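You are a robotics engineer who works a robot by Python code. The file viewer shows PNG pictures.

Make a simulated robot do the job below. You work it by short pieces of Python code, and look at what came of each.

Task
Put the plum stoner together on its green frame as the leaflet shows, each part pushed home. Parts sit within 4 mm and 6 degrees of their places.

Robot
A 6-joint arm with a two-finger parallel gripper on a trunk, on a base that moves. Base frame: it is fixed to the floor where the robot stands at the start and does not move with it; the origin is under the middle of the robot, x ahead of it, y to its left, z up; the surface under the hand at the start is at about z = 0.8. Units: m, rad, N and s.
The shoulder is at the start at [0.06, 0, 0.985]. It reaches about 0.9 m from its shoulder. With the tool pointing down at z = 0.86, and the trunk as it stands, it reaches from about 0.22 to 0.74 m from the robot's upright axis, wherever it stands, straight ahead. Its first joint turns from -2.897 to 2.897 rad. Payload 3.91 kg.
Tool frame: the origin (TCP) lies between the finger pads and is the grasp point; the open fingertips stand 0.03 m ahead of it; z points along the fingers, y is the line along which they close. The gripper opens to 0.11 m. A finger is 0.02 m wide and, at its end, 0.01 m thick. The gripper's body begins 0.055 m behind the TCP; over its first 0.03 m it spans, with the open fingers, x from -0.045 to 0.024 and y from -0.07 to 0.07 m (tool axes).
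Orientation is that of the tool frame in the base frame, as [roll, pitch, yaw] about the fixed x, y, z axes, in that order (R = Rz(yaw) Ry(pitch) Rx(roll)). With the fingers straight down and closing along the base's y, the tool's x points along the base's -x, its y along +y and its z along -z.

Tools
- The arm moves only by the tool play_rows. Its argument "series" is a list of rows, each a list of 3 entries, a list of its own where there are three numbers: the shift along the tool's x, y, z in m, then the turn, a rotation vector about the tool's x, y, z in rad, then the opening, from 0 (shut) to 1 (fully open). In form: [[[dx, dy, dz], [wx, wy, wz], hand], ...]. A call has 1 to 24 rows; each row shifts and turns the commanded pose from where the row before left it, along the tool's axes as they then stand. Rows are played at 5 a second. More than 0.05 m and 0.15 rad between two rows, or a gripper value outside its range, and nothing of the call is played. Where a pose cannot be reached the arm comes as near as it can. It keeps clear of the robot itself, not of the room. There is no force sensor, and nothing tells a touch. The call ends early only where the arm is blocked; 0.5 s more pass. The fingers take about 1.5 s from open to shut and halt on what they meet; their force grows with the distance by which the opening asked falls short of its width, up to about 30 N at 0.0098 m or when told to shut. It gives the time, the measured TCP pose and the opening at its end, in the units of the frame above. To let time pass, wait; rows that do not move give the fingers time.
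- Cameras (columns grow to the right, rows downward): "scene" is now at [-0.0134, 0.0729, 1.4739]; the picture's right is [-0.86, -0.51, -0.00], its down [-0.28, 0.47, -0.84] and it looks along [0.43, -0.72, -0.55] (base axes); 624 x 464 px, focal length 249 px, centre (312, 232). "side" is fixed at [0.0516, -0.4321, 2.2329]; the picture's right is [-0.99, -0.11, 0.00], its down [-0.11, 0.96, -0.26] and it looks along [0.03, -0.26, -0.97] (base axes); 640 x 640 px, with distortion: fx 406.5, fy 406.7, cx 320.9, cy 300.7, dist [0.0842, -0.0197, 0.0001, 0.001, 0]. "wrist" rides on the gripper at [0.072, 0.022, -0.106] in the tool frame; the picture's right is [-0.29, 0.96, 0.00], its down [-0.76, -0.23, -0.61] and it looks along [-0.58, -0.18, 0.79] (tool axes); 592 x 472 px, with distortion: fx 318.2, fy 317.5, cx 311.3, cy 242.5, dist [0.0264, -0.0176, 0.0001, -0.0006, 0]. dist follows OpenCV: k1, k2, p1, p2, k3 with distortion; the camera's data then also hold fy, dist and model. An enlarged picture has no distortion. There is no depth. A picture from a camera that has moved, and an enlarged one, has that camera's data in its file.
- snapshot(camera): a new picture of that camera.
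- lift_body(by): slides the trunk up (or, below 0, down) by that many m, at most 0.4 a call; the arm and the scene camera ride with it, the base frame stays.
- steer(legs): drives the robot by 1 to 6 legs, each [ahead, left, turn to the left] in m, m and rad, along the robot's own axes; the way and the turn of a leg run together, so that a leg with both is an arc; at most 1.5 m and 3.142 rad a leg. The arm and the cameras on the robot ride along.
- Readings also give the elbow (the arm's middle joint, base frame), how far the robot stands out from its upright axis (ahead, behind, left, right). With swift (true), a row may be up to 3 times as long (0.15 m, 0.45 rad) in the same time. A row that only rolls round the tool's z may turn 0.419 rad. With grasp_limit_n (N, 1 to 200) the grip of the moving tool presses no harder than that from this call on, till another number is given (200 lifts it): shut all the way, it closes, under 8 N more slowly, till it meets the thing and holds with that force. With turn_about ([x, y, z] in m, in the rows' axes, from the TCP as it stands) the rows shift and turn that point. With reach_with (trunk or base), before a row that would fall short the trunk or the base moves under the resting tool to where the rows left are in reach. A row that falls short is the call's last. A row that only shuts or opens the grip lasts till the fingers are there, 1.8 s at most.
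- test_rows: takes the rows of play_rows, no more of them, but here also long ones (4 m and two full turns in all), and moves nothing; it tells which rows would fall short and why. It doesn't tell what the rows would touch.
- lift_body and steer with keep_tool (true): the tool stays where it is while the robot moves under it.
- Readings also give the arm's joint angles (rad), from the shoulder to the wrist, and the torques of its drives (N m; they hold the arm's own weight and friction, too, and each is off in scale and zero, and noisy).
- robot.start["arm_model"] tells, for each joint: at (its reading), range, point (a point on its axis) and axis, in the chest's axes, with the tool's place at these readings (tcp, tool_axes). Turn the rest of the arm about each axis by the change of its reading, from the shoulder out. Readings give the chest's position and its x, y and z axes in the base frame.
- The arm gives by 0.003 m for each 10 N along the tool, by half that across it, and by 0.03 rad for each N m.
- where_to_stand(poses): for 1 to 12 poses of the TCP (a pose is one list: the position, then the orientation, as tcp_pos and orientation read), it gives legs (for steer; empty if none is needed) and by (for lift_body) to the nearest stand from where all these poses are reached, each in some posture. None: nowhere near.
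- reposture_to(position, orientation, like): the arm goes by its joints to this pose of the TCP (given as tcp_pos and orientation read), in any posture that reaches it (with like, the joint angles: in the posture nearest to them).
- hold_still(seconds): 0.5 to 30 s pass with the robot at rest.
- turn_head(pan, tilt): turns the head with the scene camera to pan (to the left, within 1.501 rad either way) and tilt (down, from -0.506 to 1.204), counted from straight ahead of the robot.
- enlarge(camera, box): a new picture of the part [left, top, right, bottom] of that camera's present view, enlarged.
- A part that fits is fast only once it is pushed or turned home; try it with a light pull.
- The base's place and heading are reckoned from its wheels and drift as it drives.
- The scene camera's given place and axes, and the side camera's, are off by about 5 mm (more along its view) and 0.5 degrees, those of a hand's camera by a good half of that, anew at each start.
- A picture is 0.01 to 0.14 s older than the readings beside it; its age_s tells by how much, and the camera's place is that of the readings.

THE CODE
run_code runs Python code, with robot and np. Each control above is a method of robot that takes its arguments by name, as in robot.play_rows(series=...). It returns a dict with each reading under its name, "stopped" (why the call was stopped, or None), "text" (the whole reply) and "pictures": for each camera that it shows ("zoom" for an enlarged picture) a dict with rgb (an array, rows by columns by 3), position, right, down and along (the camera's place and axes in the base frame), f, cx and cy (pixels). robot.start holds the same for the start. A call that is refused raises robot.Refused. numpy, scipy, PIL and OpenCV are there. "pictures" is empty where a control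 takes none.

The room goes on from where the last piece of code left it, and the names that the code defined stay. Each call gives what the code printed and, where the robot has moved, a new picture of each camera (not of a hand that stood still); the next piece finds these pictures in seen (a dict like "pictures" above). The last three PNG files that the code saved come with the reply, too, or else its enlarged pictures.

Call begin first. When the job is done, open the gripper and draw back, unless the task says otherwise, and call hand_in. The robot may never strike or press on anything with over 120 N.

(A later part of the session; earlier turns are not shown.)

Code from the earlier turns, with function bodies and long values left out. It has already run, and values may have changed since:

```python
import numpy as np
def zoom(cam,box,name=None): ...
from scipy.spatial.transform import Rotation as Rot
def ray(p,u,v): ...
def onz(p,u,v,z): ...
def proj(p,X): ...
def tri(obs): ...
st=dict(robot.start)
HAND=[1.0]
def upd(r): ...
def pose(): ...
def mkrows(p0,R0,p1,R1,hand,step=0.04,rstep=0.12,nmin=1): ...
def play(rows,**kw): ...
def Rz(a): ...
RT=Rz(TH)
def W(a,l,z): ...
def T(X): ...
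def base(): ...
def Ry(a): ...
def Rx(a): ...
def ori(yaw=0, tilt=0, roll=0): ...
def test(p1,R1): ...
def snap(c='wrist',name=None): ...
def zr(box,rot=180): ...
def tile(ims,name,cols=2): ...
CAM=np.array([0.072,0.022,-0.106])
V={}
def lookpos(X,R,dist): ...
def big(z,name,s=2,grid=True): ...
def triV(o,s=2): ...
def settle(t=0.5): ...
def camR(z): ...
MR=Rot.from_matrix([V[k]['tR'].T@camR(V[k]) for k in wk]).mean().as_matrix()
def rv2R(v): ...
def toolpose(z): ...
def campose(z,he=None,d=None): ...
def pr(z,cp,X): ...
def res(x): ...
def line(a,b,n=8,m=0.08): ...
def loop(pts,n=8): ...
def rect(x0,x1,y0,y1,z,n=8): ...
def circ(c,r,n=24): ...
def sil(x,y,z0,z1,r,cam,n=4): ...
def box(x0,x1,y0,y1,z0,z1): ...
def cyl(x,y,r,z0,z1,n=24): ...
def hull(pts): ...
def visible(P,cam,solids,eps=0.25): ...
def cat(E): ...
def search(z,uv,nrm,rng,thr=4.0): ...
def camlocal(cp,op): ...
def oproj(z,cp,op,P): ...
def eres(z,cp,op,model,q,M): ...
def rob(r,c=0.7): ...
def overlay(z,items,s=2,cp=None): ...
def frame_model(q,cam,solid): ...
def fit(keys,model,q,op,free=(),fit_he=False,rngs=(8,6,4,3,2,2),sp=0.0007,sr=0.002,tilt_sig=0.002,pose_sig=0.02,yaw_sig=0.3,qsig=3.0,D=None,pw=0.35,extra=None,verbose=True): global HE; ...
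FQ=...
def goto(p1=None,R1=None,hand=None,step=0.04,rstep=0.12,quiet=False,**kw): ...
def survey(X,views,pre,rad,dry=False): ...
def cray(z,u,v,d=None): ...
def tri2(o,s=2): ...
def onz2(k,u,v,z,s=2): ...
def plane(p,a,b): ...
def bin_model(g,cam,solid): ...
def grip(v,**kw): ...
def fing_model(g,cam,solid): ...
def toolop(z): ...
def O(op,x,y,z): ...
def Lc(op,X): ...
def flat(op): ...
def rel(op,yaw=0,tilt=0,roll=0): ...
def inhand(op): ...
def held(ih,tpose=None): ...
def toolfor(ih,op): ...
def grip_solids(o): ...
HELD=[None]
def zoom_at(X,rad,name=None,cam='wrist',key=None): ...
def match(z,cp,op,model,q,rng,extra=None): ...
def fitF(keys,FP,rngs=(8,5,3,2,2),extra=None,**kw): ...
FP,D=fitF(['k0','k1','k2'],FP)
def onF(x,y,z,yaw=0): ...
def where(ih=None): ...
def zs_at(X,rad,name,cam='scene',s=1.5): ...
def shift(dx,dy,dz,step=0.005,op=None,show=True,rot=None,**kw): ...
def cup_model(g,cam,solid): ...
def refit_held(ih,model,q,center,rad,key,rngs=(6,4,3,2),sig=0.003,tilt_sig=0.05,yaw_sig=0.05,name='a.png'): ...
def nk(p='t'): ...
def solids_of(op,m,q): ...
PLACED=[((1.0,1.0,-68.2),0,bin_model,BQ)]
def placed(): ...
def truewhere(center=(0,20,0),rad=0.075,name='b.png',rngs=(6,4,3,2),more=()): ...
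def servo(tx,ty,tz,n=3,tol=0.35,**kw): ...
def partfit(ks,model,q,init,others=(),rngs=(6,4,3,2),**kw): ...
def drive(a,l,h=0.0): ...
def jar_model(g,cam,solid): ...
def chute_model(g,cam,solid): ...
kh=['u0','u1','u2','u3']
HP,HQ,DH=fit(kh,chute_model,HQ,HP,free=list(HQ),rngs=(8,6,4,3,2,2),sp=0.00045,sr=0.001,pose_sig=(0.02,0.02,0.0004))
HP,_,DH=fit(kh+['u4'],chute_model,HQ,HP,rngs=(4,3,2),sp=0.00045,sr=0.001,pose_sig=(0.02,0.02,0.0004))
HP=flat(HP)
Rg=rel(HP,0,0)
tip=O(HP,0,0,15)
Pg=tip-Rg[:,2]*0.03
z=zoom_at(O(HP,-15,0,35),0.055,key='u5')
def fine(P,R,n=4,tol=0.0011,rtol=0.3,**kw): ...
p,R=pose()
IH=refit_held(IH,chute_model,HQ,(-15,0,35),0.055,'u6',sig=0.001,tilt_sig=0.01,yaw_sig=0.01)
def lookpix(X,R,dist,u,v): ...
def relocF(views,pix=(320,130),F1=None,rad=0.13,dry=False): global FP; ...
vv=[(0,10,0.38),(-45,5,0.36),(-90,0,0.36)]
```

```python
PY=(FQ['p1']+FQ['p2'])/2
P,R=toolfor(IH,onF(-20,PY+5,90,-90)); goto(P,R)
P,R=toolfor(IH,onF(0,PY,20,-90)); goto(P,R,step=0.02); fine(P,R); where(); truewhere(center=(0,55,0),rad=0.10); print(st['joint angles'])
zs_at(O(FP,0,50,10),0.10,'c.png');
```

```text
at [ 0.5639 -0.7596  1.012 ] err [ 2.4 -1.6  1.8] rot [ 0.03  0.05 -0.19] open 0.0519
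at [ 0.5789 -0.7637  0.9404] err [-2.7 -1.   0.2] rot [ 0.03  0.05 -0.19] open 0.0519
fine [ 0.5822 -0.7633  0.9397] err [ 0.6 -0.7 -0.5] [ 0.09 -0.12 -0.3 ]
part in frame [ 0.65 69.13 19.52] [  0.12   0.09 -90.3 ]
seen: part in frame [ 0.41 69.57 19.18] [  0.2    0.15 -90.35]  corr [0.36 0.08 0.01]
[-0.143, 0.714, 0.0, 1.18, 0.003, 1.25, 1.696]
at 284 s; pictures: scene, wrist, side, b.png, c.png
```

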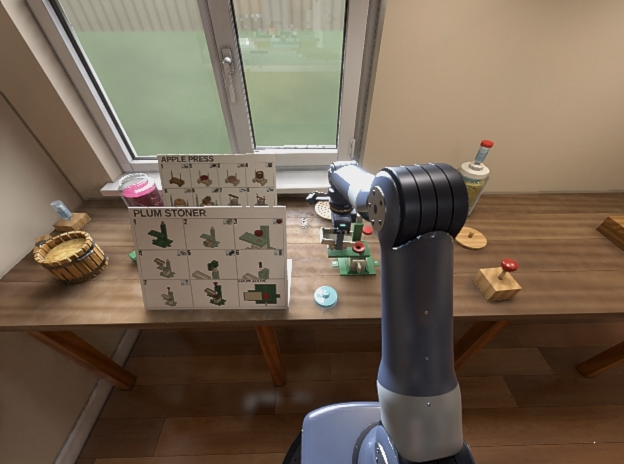

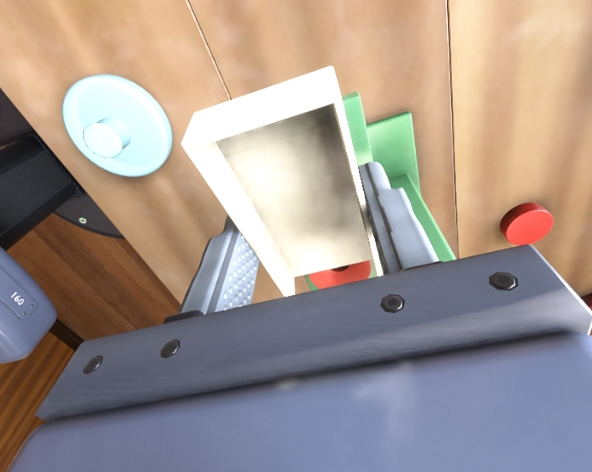

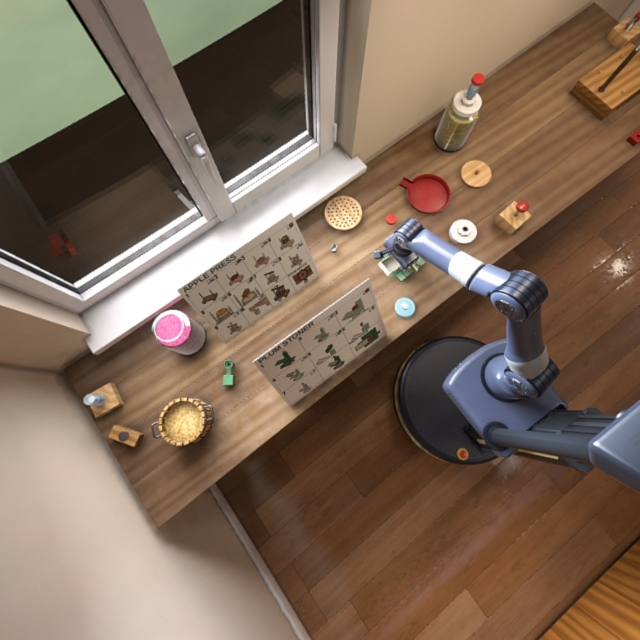

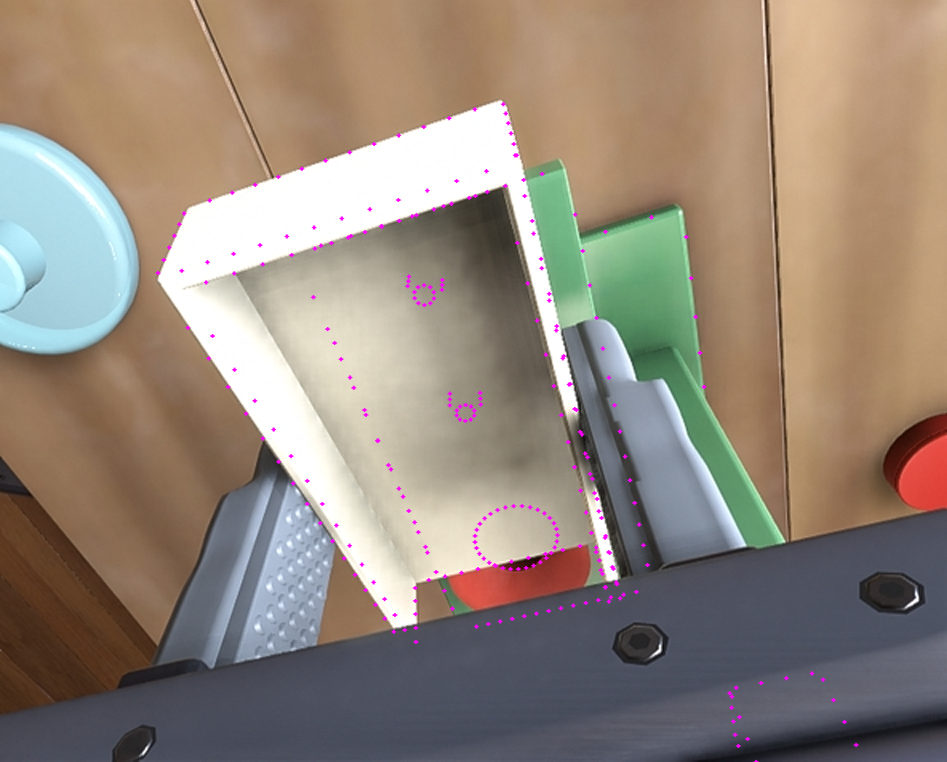

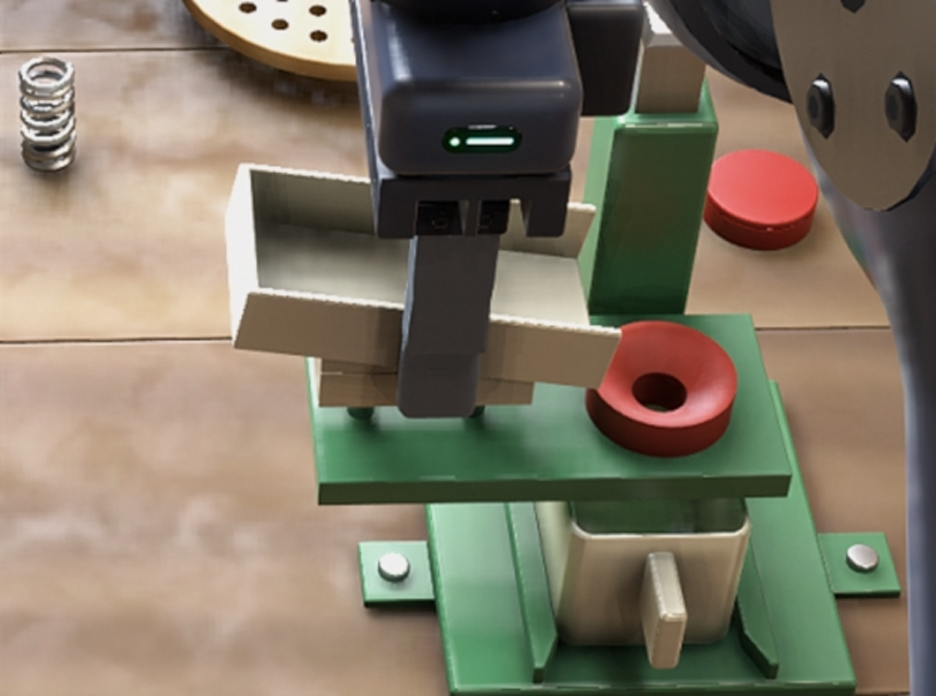

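```python
tw=dict(center=(0,55,0),rad=0.10)
print(st['joint torques'])
shift(-0.3,0.2,-5,rot=[0,0,0.3]); x,e=truewhere(**tw)
for i in range(8):
    d=np.array([0,PY])-x[:2]; d=np.where(np.abs(d)>0.4,0.6*d,0)
    shift(d[0],d[1],-2.0); x2,e=truewhere(**tw)
    if x[2]-x2[2]<0.4 and st['joint torques'][1]>-12.5: print('resistance'); x=x2; break
    x=x2
```

```text
[1.51, -17.72, 0.51, -6.48, -0.14, 0.04, 0.0]
part in frame [ 1.12 70.54 13.62] [  0.18   0.09 -89.73]
   tq [0.64, -18.2, -0.33, -6.15, -0.08, -0.02, 0.06] open 0.0519
seen: part in frame [ 0.68 70.16 14.08] [  0.17   0.08 -89.75]  corr [-0.56 -0.47  0.11]
part in frame [-0.14 69.49 11.62] [  0.3    0.09 -89.73]
   tq [1.27, -17.78, -0.73, -6.05, -0.01, 0.01, -0.03] open 0.0519
seen: part in frame [-0.03 69.37 11.91] [  0.23   0.07 -89.73]  corr [-0.05 -0.01 -0.04]
part in frame [-0.49 70.13 10.02] [  0.3    0.09 -89.73]
   tq [0.83, -18.01, -0.3, -5.64, -0.05, -0.05, -0.07] open 0.0519
seen: part in frame [-0.02 69.72  9.65] [  0.25   0.08 -89.73]  corr [ 0.18  0.08 -0.02]
part in frame [ 0.08 70.04  7.62] [  0.3   -0.03 -89.73]
   tq [0.33, -17.27, -0.2, -5.3, 0.14, -0.13, 0.05] open 0.0519
seen: part in frame [ 0.13 69.93  7.76] [  0.29   0.05 -89.72]  corr [-0.28 -0.51  0.04]
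part in frame [ 0.22 70.18  5.42] [  0.3   -0.03 -89.73]
   tq [0.05, -17.18, 0.12, -5.5, 0.36, -0.01, -0.05] open 0.0519
seen: part in frame [-0.11 69.83  5.42] [  0.29  -0.04 -89.78]  corr [ 0.24 -0.13  0.18]
part in frame [-0.15 70.38  3.52] [  0.18  -0.14 -89.67]
   tq [0.64, -17.18, 0.31, -5.52, 0.49, -0.14, -0.04] open 0.0519
seen: part in frame [-0.11 69.91  3.78] [  0.2   -0.13 -89.71]  corr [-0.01 -0.51  0.24]
part in frame [-0.05 70.38  1.12] [  0.12  -0.14 -89.67]
   tq [0.21, -18.0, 0.1, -6.17, 0.31, -0.39, -0.1] open 0.0519
seen: part in frame [ 0.18 70.17  1.71] [  0.11  -0.1  -89.75]  corr [-0.   -0.44  0.08]
part in frame [-0.22 70.31  0.62] [  0.18  -0.14 -89.67]
   tq [-0.39, -16.88, -0.74, -5.68, 0.64, 0.28, -0.07] open 0.0519
seen: part in frame [ 0.06 70.25  1.28] [  0.19  -0.11 -89.75]  corr [ 0.02 -0.3   0.11]
part in frame [-0.27 68.65  0.42] [ -0.05  -0.09 -89.79]
   tq [-0.14, -15.42, -0.06, -5.18, 0.57, -0.34, -0.03] open 0.0519
seen: part in frame [-0.22 69.54  0.43] [ -0.01  -0.1  -89.78]  corr [-0.29 -0.27  0.01]
at 288 s; pictures: scene, wrist, side, b.png
```

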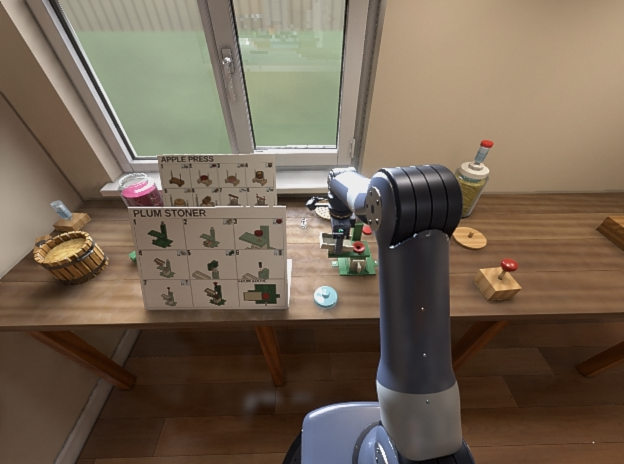

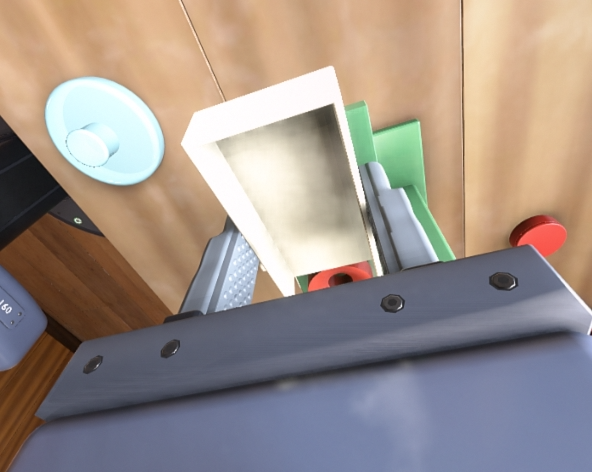

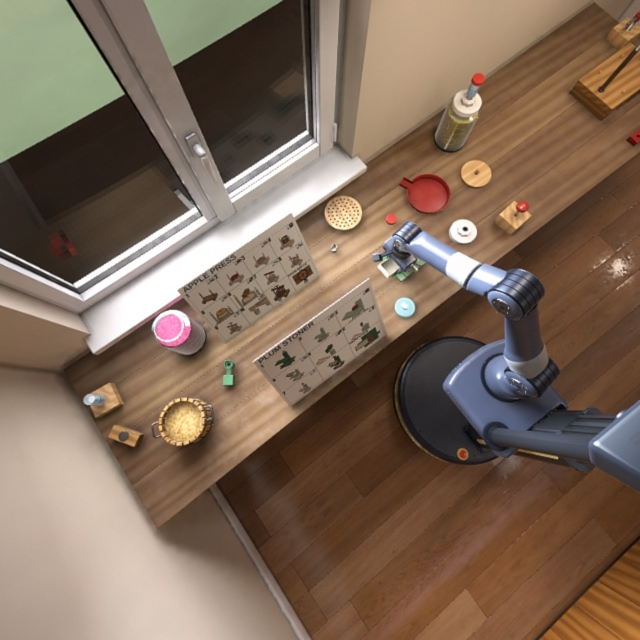

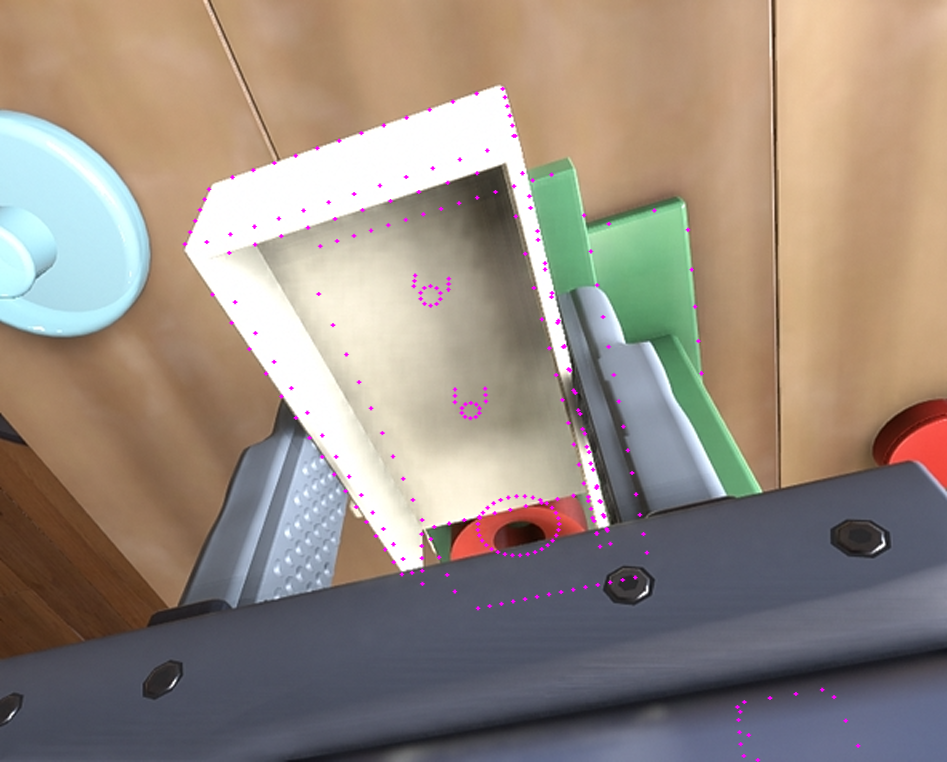

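```python
for i in range(3): shift(0,0,-1.7); x,e=truewhere(**tw)
shift(0,0,6.5); x,e=truewhere(**tw)
for i in range(3):
    shift(0,0,1.3); x,e=truewhere(**tw)
    if x[2]>1.5: break
zs_at(O(FP,0,50,10),0.10,'c.png');
```

```text
part in frame [-0.34 68.58  0.32] [ -0.05  -0.09 -89.79]
   tq [-0.31, -13.11, -0.1, -4.07, 0.41, -0.13, -0.05] open 0.0519
seen: part in frame [-0.26 69.5   0.36] [  0.    -0.1  -89.78]  corr [-0.27 -0.25 -0.01]
part in frame [-0.34 68.58  0.32] [ -0.05  -0.09 -89.79]
   tq [0.15, -12.63, -0.23, -3.22, 0.29, -0.28, -0.01] open 0.0519
seen: part in frame [-0.26 69.5   0.4 ] [ -0.    -0.1  -89.78]  corr [-0.3  -0.29  0.03]
part in frame [-0.34 68.72  0.32] [ -0.05  -0.09 -89.84]
   tq [-0.48, -10.25, -0.42, -2.41, 0.33, -0.3, 0.01] open 0.0519
seen: part in frame [-0.28 69.5   0.42] [ -0.    -0.1  -89.82]  corr [-0.3  -0.35  0.05]
part in frame [-0.34 68.72  0.42] [ -0.05  -0.09 -89.84]
   tq [0.25, -17.5, -0.06, -4.98, 0.35, -0.1, -0.03] open 0.0519
seen: part in frame [-0.28 69.55  0.47] [ -0.01  -0.1  -89.82]  corr [-0.28 -0.3   0.04]
part in frame [-0.34 68.72  0.42] [ -0.05  -0.09 -89.84]
   tq [-1.22, -20.13, -0.02, -5.94, 0.66, 0.14, -0.04] open 0.0519
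seen: part in frame [-0.28 69.56  0.47] [ -0.01  -0.11 -89.83]  corr [-0.31 -0.31  0.04]
part in frame [-0.34 68.72  0.42] [ -0.05  -0.09 -89.84]
   tq [0.4, -20.76, -0.21, -6.36, 0.39, 0.23, -0.04] open 0.0519
seen: part in frame [-0.28 69.56  0.46] [ -0.01  -0.1  -89.82]  corr [-0.28 -0.29  0.04]
part in frame [-0.27 68.65  0.42] [ -0.05  -0.09 -89.84]
   tq [0.38, -21.58, -0.78, -9.01, 0.39, -0.23, -0.03] open 0.0519
seen: part in frame [-0.28 69.52  0.47] [ -0.02  -0.1  -89.82]  corr [-0.33 -0.33  0.04]
at 291 s; pictures: scene, wrist, side, b.png, c.png
```

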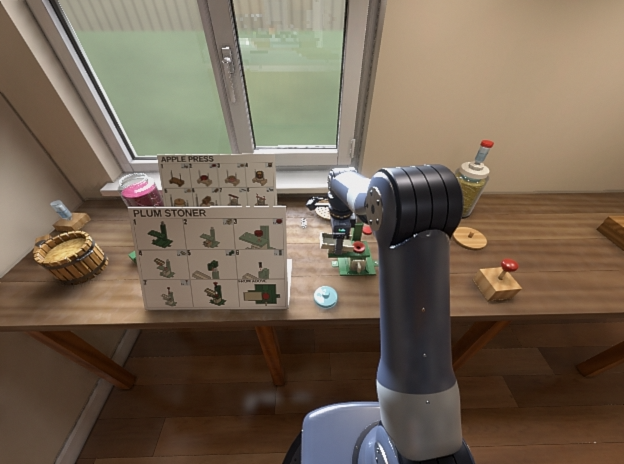

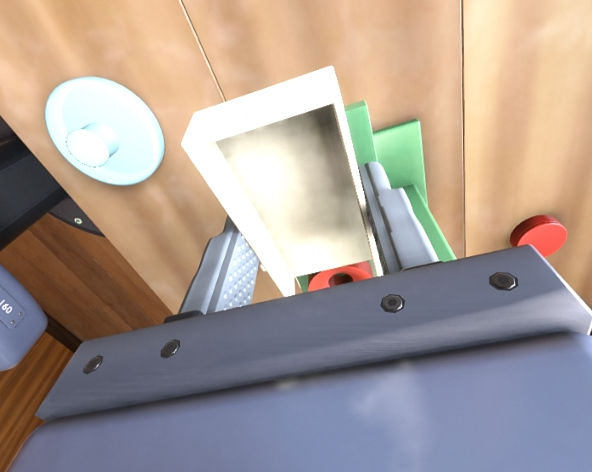

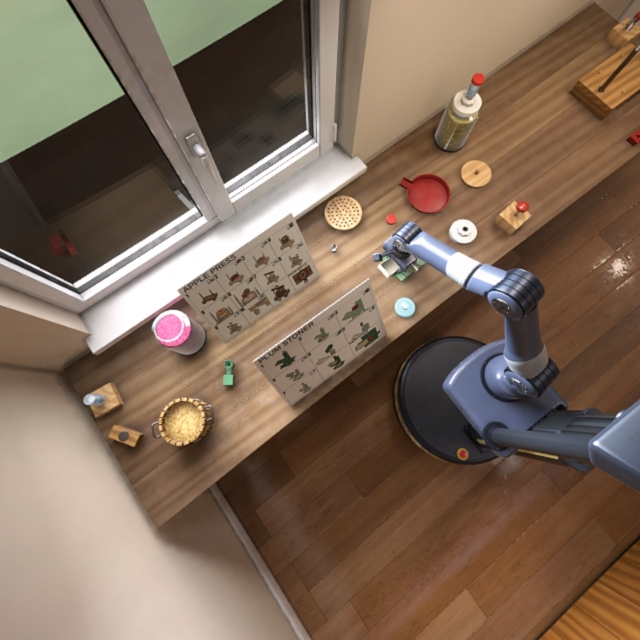

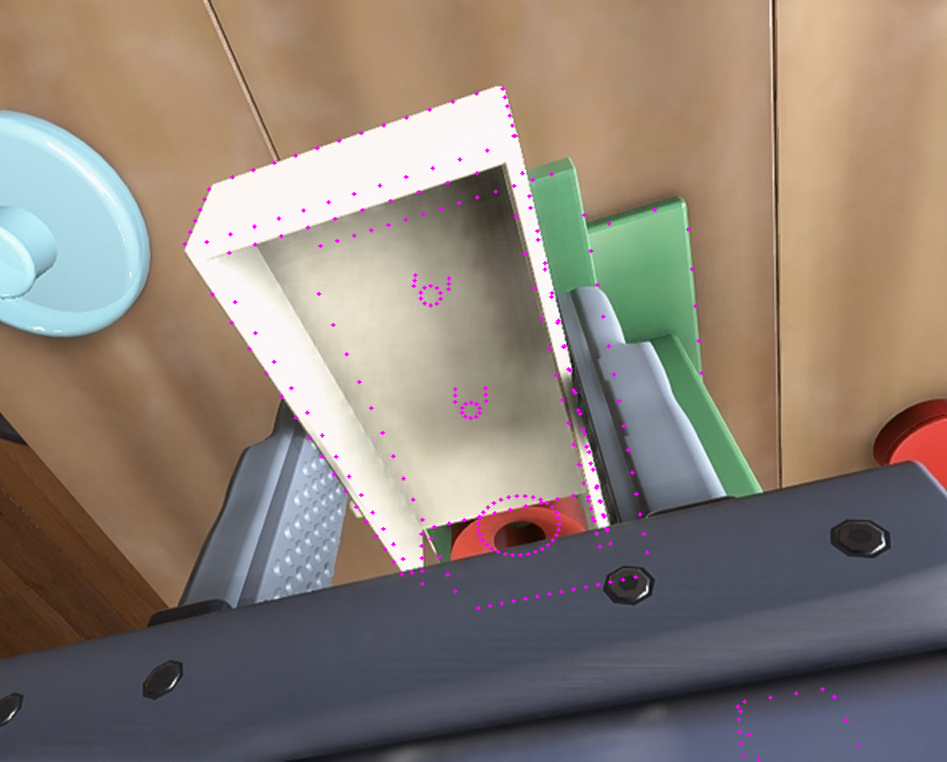

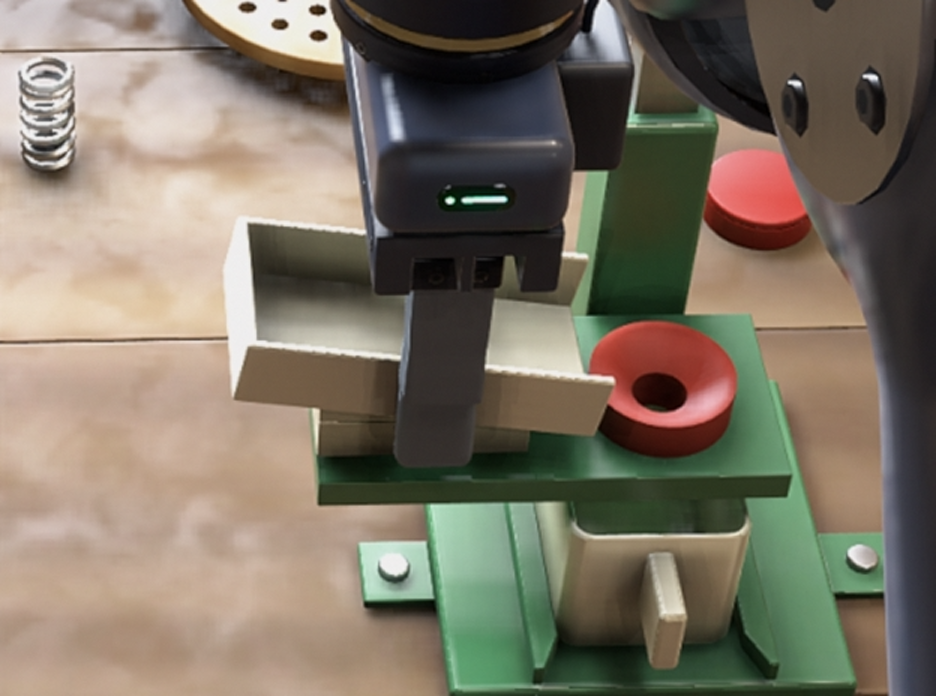

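```python
shift(0,0,-3.3)
grip(0.66); HELD[0]=None
PLACED.append(((0,PY,0),-90,chute_model,HQ))
p,R=pose(); goto(p+[0,0,0.07],R,step=0.015); grip(1.0)
goto(W(0.52,-0.80,1.10),ori(-60,0)); goto(W(0.45,-0.83,1.18),ori(0,0))
drive(0.0,-0.05)
G0=W(0.64,-0.09,0.82)
vg=[(0,15,0,0.36),(60,15,0,0.40),(140,0,0,0.40)]
survey(G0,vg,'w',0.05,dry=True)
ks=survey(G0,vg[:1],'w',0.14); big(V['w0'],'a.png')
```

```text
part in frame [-0.34 68.72  0.42] [ -0.05  -0.09 -89.84]
   tq [-0.17, -18.07, -0.36, -6.83, 0.37, -0.07, -0.07] open 0.0519
opening 0.0728
at [ 0.5819 -0.7614  0.9887] err [ 1.   0.9 -0.6] rot [-0.05 -0.17  0.  ] open 0.0728
opening 0.1097
at [ 0.5182 -0.8004  1.1029] err [-1.8 -0.4  2.9] rot [-0.07  0.13  0.03] open 0.1097
at [ 0.4493 -0.8304  1.1781] err [-0.7 -0.4 -1.9] rot [-0.21 -0.4   0.02] open 0.1097
base [-0.0013 -0.0372  0.004 ] tcp [ 0.4471 -0.0278  1.1785]
0 [ 0.5431 -0.0875  1.0384] [ 0.4461 -0.0655  1.1221]
1 [ 0.5763 -0.19    1.0719] [ 0.5087 -0.263   1.1557]
2 [ 0.6743 -0.1256  1.094 ] [ 0.7154 -0.1887  1.2   ]
at [ 0.5425 -0.0891  1.038 ] err [-0.6 -1.6 -0.4] rot [0.03 0.1  0.15] open 0.1097
at 306 s; pictures: scene, wrist, side, a.png
```

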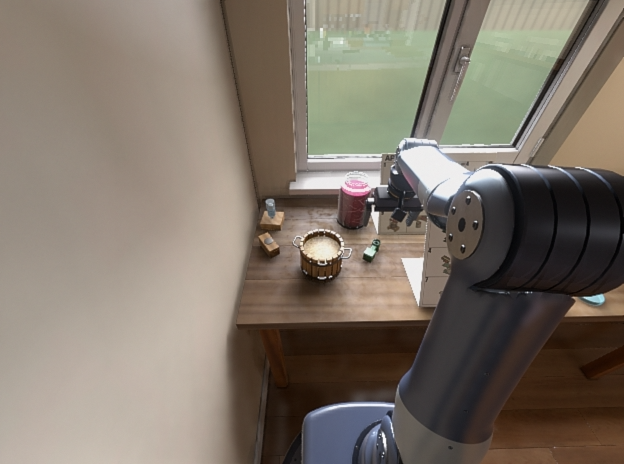

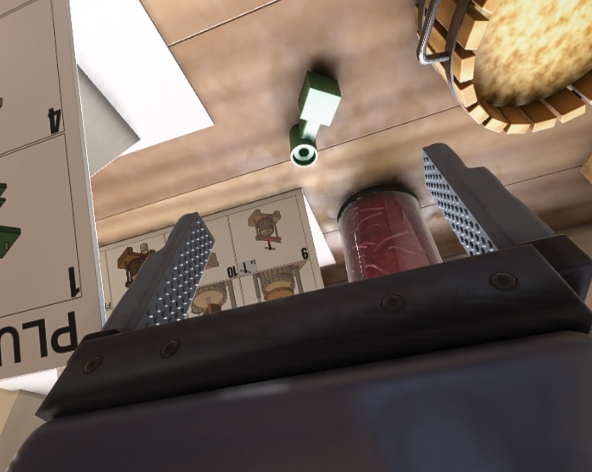

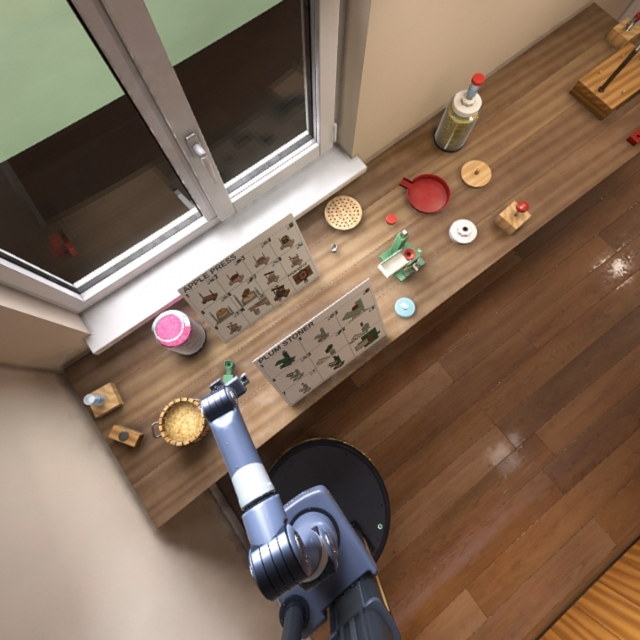

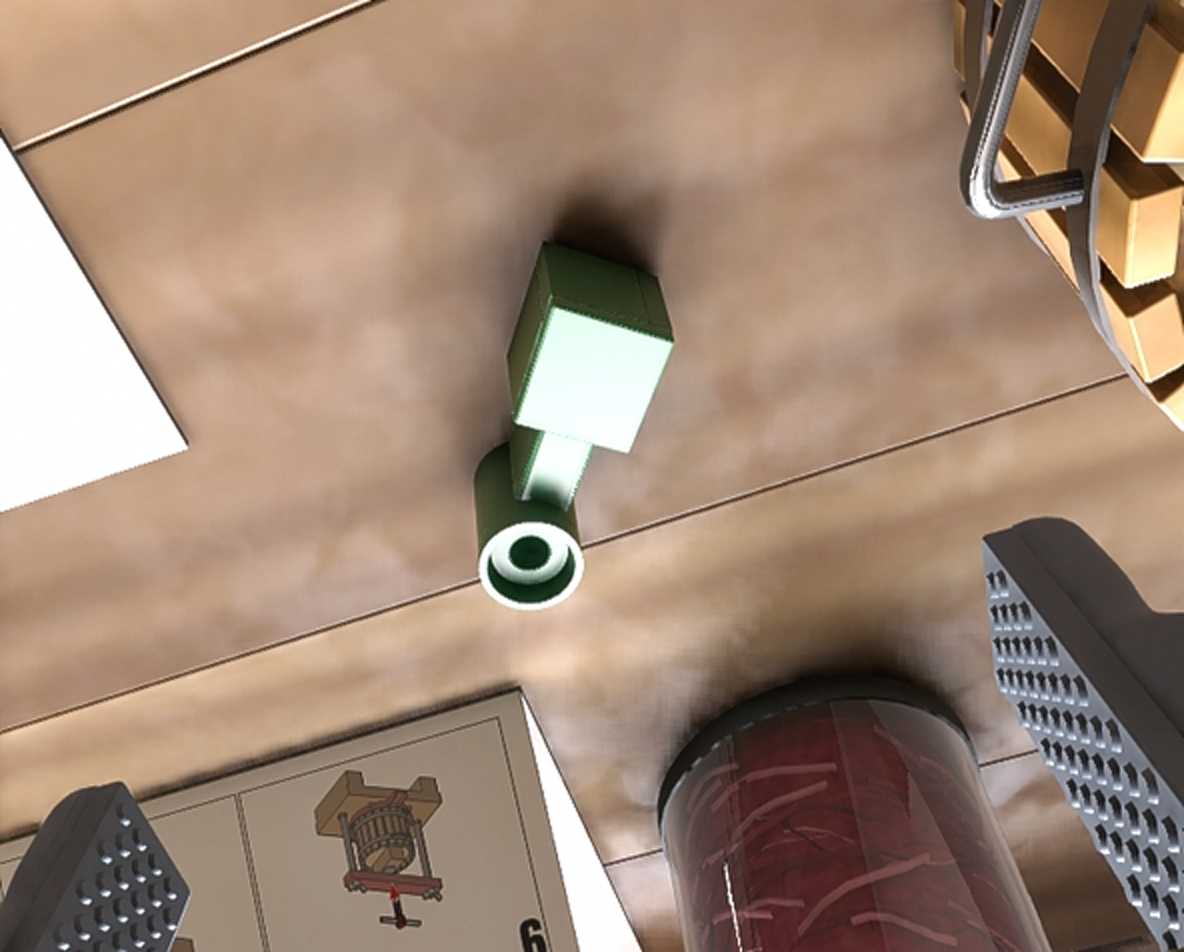

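```python
G0=W(0.64,-0.085,0.82)
vg=[(-40,30,0,0.31),(-100,35,0,0.31),(-125,25,0,0.33),(-150,5,0,0.38)]
survey(G0,vg,'x',0.05,dry=True)
goto(W(0.53,-0.02,1.05),ori(-10,15))
ks=survey(G0,vg[:3],'x',0.05)
for i,k in enumerate(ks): big(V[k],'v%d.png'%i,1.5)
print(st['joint angles'])
```

```text
0 [ 0.5527 -0.0129  0.9723] [0.4784 0.0781 1.0281]
1 [0.661  0.0393 0.9618] [0.7035 0.1535 1.0074]
2 [0.7052 0.0074 0.9962] [0.7864 0.0849 1.0619]
3 [ 0.6984 -0.0557  1.0703] [ 0.7795 -0.0343  1.1696]
at [ 0.5317 -0.0163  1.0499] err [ 1.7  3.7 -0.1] rot [-0.24 -0.2   0.  ] open 0.1097
at [ 0.5525 -0.0142  0.9726] err [-0.2 -1.2  0.3] rot [ 0.16 -0.16 -0.41] open 0.1097
at [0.6613 0.0398 0.9625] err [0.3 0.5 0.7] rot [0.08 0.16 0.44] open 0.1097
at [0.6797 0.026  0.9753] err [-25.5  18.7 -20.9] rot [-5.41  2.14 14.54] open 0.1097
time: 312.3
tcp_pos: [0.4941, -0.4675, 0.9753]
orientation: [3.129, 0.537, 0.412]
opening: 0.1097
joint angles: [-0.243, 1.265, 0.0, 0.127, -0.492, 2.014, 2.019]
joint torques: [0.54, -23.87, 0.1, -6.24, -0.65, 0.19, 0.03]
elbow: [0.3008, -0.2431, 1.122]
out of reach, approached as far as the arm can: row 2 (row 2: joint 5 at its end (1 is at the shoulder); short by 0.006 m and 0.035 rad)
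joints allow a turn about the tool's z of: [0.873, -4.887]
trunk travel left (down, up): [-0.425, 0.165]
robot x, y, heading: [-0.0279, -0.0255, -0.792]
stands out: [0.768, 0.296, 0.296, 0.296]
chest position: [-0.0284, -0.0251, 0.984]
chest axes: [[0.7005, -0.7136, -0.0014], [0.7136, 0.7005, -0.0009], [0.0016, -0.0004, 1.0]]
head pan, tilt: [0.0, 0.75]
Traceback (most recent call last):
  File "code59", line 6, in <module>
    ks=survey(G0,vg[:3],'x',0.05)
  File "code20", line 7, in survey
    goto(P,R); settle(); zoom_at(X,rad,key=pre+str(k)); ks.append(pre+str(k))
    ~~~~^^^^^
  File "code19", line 13, in goto
    if bad: print(r['text']); raise RuntimeError('move fell short')
                              ^^^^^^^^^^^^^^^^^^^^^^^^^^^^^^^^^^^^^
RuntimeError: move fell short
at 312 s; pictures: scene, wrist, side, 568_zoom.png, 572_zoom.png
```

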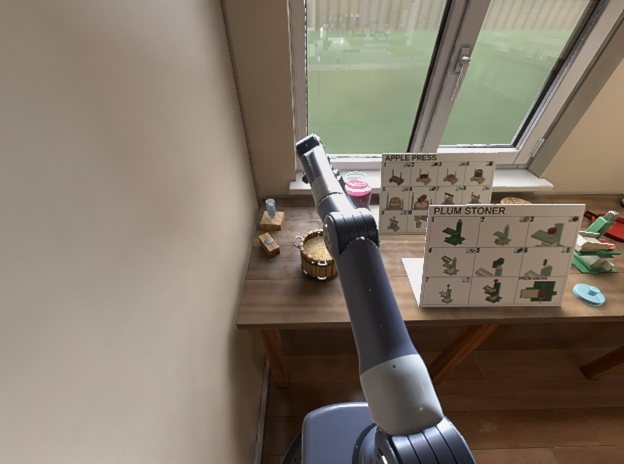

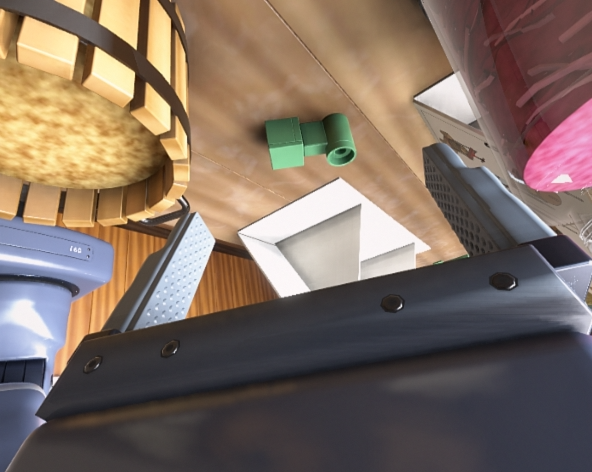

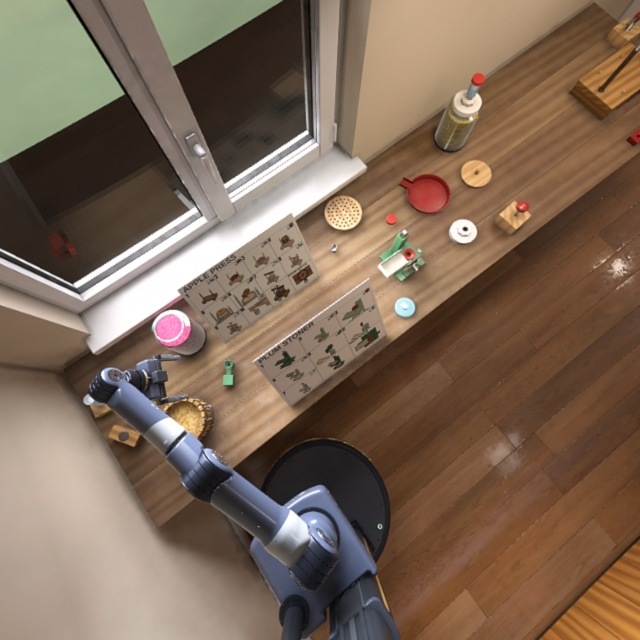

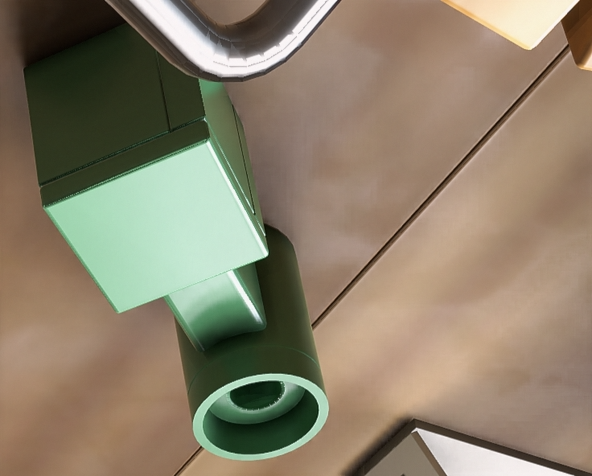

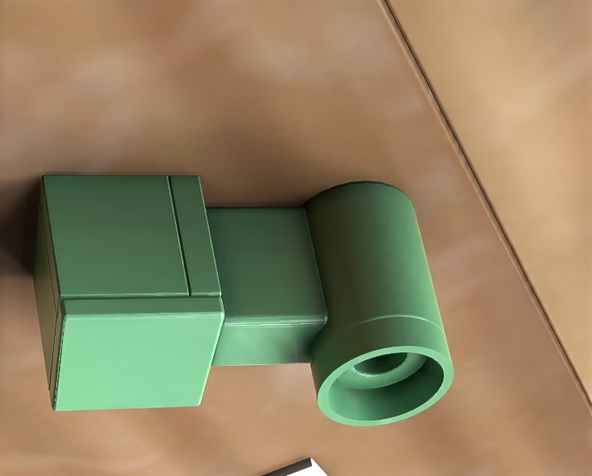

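```python
settle(); zoom_at(G0,0.05,key='x2')
_goto=goto
def goto(p1=None,R1=None,hand=None,step=0.04,rstep=0.12,quiet=False,**kw):
    p0,R0=pose()
    if p1 is None:p1=p0
    if R1 is None:R1=R0
    rows=mkrows(p0,R0,np.array(p1,float),R1,HAND[0],0.05,0.15)
    if len(rows)>1:
        t=robot.test_rows(series=rows[:24])['text']
        if 'every row is in reach' not in t: print(t); raise RuntimeError('not in reach')
    return _goto(p1,R1,hand,step,rstep,quiet,**kw)
goto(W(0.62,0.02,1.0),ori(-80,20))
R=ori(-40,0); goto(lookpos(G0,R,0.33),R); settle(); zoom_at(G0,0.05,key='x3')
for i,k in enumerate(['x1','x2','x3']): big(V[k],'v%d.png'%i,1.5)
```

```text
at [0.6187 0.022  0.9998] err [-1.3  2.  -0.2] rot [ 0.23  0.01 -0.06] open 0.1097
at [ 0.6177 -0.069   1.0272] err [-1.1 -2.4 -0.3] rot [ 0.29 -0.24  0.26] open 0.1097
at 317 s; pictures: scene, wrist, side, v0.png, v1.png, v2.png
```

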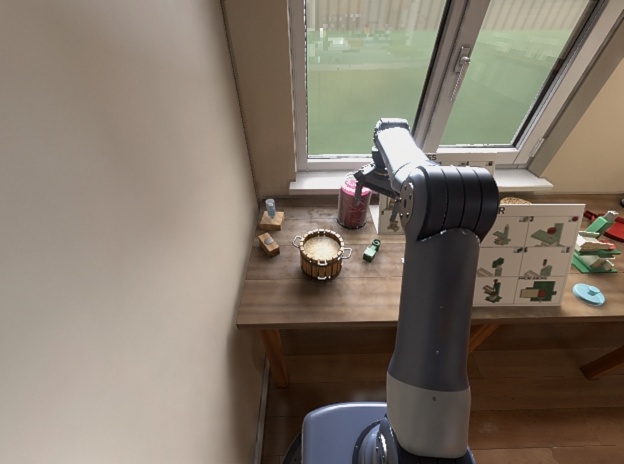

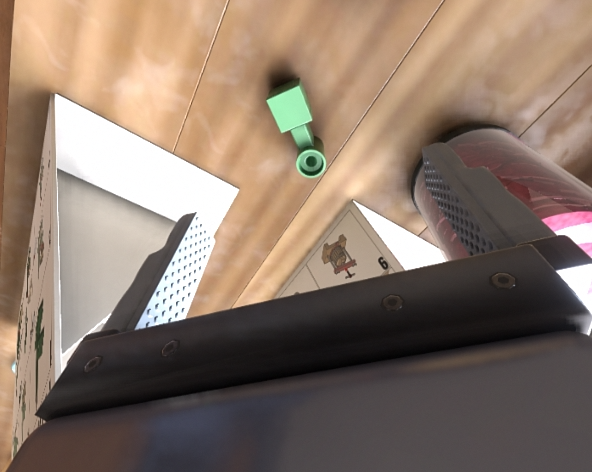

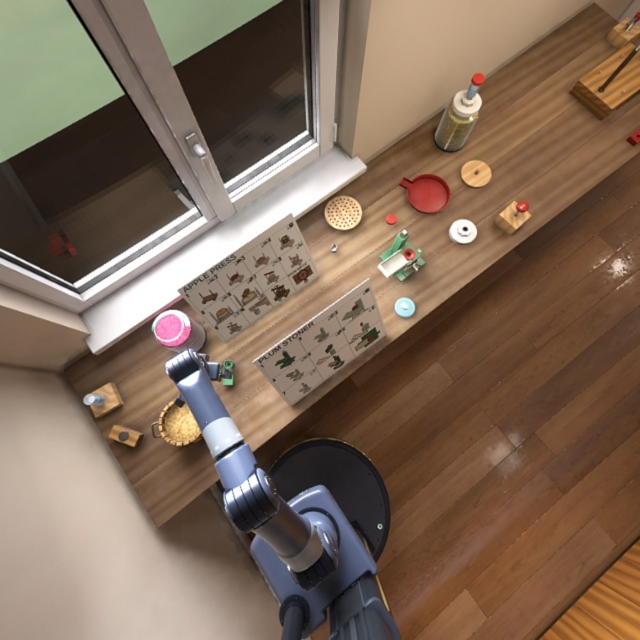

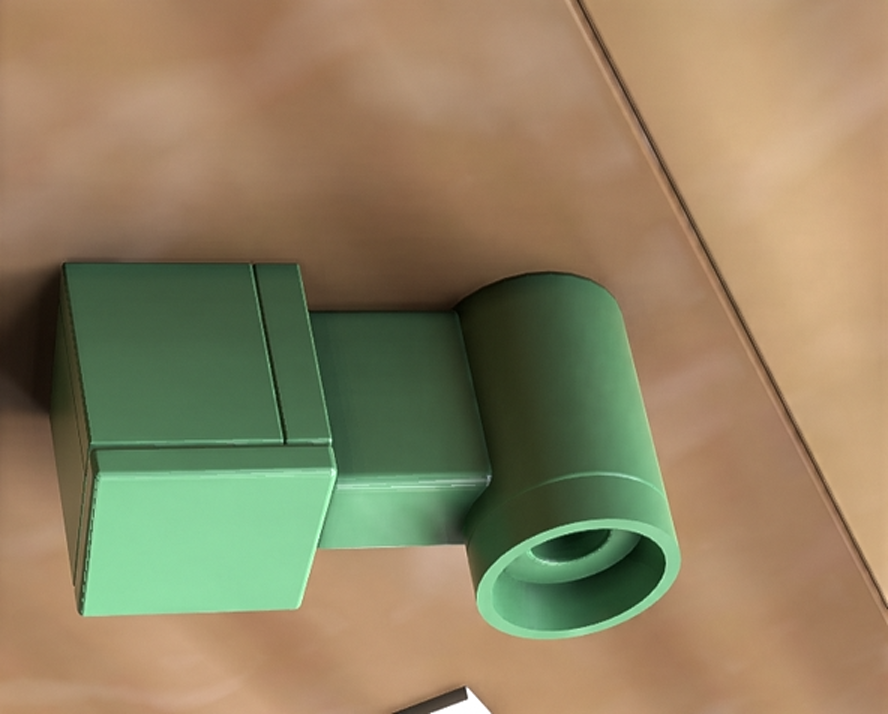

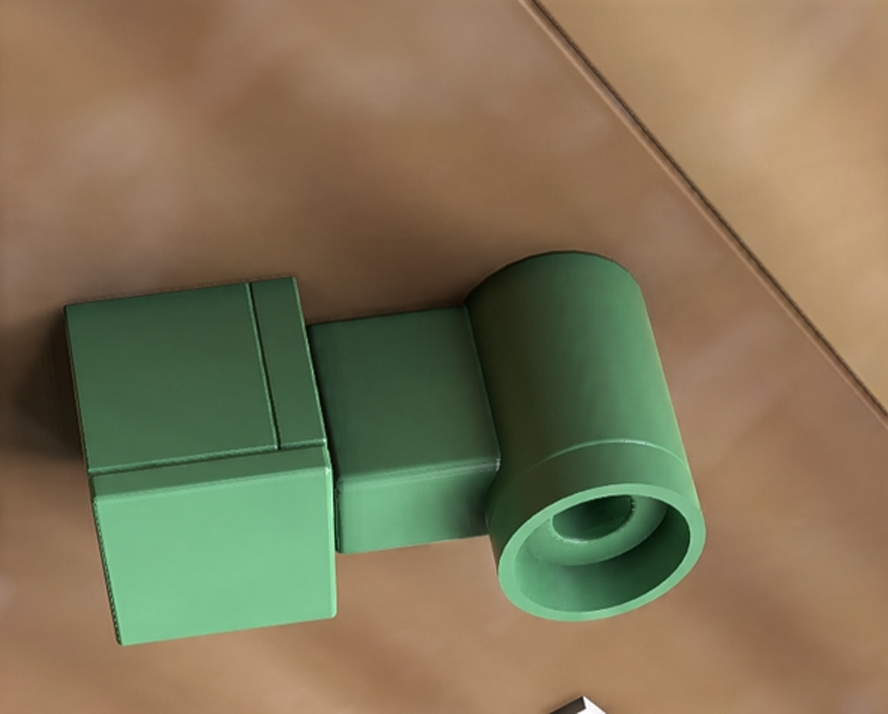

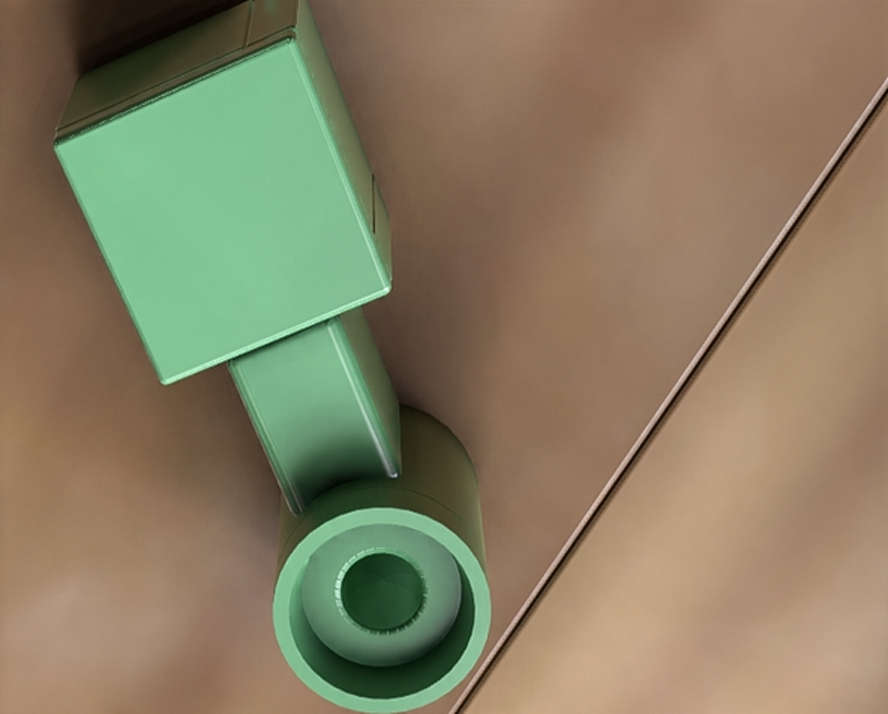

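```python
pts={}
for n,o in dict(tRL={'x1':(95,476),'x2':(93,502),'x3':(295,36)},tRR={'x1':(82,615),'x2':(120,644),'x3':(54,146)},tFL={'x1':(335,470),'x2':(331,468),'x3':(391,291)},tFR={'x1':(300,609),'x2':(336,616),'x3':(164,385)},
   bRL={'x1':(64,263),'x2':(65,306)},bFL={'x1':(299,264),'x2':(296,277)},bar={'x1':(579,579),'x2':(601,553),'x3':(382,611)},cb={'x1':(570,541),'x2':(594,517),'x3':(381,591)}).items():
    X,e=tri2(o,1.5);pts[n]=X;print(n,T(X),e)
xa=(pts['tFL']+pts['tFR']-pts['tRL']-pts['tRR']);xa/=np.linalg.norm(xa)
ya=(pts['tFL']-pts['tFR']+pts['tRL']-pts['tRR']);ya-=xa*(xa@ya);ya/=np.linalg.norm(ya)
RG=np.stack([xa,ya,np.cross(xa,ya)],1); top=np.mean([pts[k] for k in('tRL','tRR','tFL','tFR')],0)
hb=-(RG[:,2]@((pts['bRL']+pts['bFL'])/2-top)); GP=(top-RG[:,2]*hb,RG)
print(Rot.from_matrix(RT.T@RG).as_euler('xyz',degrees=True))
for n in pts: print(n,Lc(GP,pts[n]))
```

```text
tRL [ 0.6017 -0.0575  0.8346] [0.6334 0.8387 0.6055]
tRR [ 0.5837 -0.0836  0.8341] [0.784  0.8299 0.5159]
tFL [ 0.6272 -0.0759  0.834 ] [0.7624 0.933  0.5595]
tFR [ 0.6092 -0.1014  0.8344] [0.8199 0.9146 0.6687]
bRL [ 0.6017 -0.0582  0.8007] [0.7312 0.7312]
bFL [ 0.6272 -0.0773  0.7999] [0.7702 0.7702]
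bar [ 0.6477 -0.1096  0.8413] [0.7442 0.8171 0.7298]
cb [ 0.6477 -0.1096  0.835 ] [0.7464 0.9763 0.9085]
[  0.1304   0.3067 -35.4185]
tRL [-15.8477  15.8613  34.2065]
tRR [-15.4153 -15.8613  33.7537]
tFL [15.5654 15.6102 33.7537]
tFR [ 15.6977 -15.6102  34.2065]
bRL [-15.3219  15.1699   0.3256]
bFL [16.5836 14.3896 -0.3256]
bar [51.7737  0.1156 41.2772]
cb [51.8579  0.0254 34.974 ]
at 317 s; pictures: none, as the robot has not moved
```

```python
GQ=dict(b=15.8,h=34.0,bx=51.8,r=14.0,ht=41.3,rc=11.3,hc=33.5,rb=5.6,aw=7.0,az0=2.0,az1=31.0)
def head_model(g,cam,solid):
    b,h,bx,r,ht=g['b'],g['h'],g['bx'],g['r'],g['ht']
    E=rect(-b,b,-b,b,h,10)+rect(-b,b,-b,b,0,10)
    for i in(-1,1):
        for j in(-1,1): E+=[line((i*b,j*b,0),(i*b,j*b,h),8)]
        E+=[line((b,i*g['aw'],g['az1']),(bx-12,i*g['aw'],g['az1']),6),line((b,i*g['aw'],g['az0']),(bx-12,i*g['aw'],g['az0']),6)]
    E+=[circ((bx,0,ht),r,40),circ((bx,0,ht),g['rc'],36),circ((bx,0,0),r,32)]+sil(bx,0,0,ht,r,cam,8)
    for rr,n in((g['rc'],24),(g['rb'],16)):
        P,Tn=circ((bx,0,g['hc']),rr,n); E+=[(P,Tn)]
    So=[]
    if solid:
        So=[box(-b,b,-b,b,0,h),box(b,bx-12,-g['aw'],g['aw'],g['az0'],g['az1']),cyl(bx,0,r,0,g['hc'],32)]
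        for k in range(16):
            a0,a1=k*np.pi/8-0.06,(k+1)*np.pi/8+0.06
            So.append(hull([(bx+rr*np.cos(a),rr*np.sin(a),zz) for rr in(g['rc']+0.3,r) for a in(a0,a1) for zz in(g['hc']-1,ht)]))
    return E,So
kg=['x0','x1','x2','x3']
GP=flat((np.r_[GP[0][:2],0.8002],GP[1]))
GP,GQ,DG=fit(kg,head_model,GQ,GP,free=list(GQ),rngs=(8,6,4,3,2,2),sp=0.00045,sr=0.001,pose_sig=(0.02,0.02,0.0004))
tile([overlay(V[k],[(GP,head_model,GQ)],s=1.3,cp=campose(V[k],None,DG[k])) for k in kg],'a.png')
w=seen['wrist']
print('leaflet base corners',T(onz(w,54,93,0.8)),T(onz(w,240,189,0.8)),'apple',T(onz(w,353,199,0.8)))
print('handle',T(onz2('w0',985,205,0.875)),T(tri([(seen['scene'],351,254),(seen['side'],213,410)])[0]))
```

```text
n 819 med|r| 0.22 inl 0.85 pos [ 0.6052 -0.0801  0.8003] +- [0.3126 0.2906 0.3199] rpy [  0.0101   0.0028 -35.3962] +- [0.0795 0.0821 0.0813]
{'b': (np.float64(15.84), np.float64(0.04)), 'h': (np.float64(33.62), np.float64(0.13)), 'bx': (np.float64(52.03), np.float64(0.1)), 'r': (np.float64(14.5), np.float64(0.04)), 'ht': (np.float64(40.91), np.float64(0.12)), 'rc': (np.float64(12.34), np.float64(0.05)), 'hc': (np.float64(32.84), np.float64(0.17)), 'rb': (np.float64(6.13), np.float64(0.11)), 'aw': (np.float64(7.42), np.float64(0.09)), 'az0': (np.float64(1.23), np.float64(0.2)), 'az1': (np.float64(29.32), np.float64(0.15))}
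leaflet base corners [ 0.4105 -0.2021  0.8   ] [ 0.6042 -0.1983  0.8   ] apple [ 0.7229 -0.1367  0.8   ]
handle [0.5716 0.0051 0.875 ] [ 0.5567 -0.0015  0.8712]
at 317 s; pictures: a.png
```

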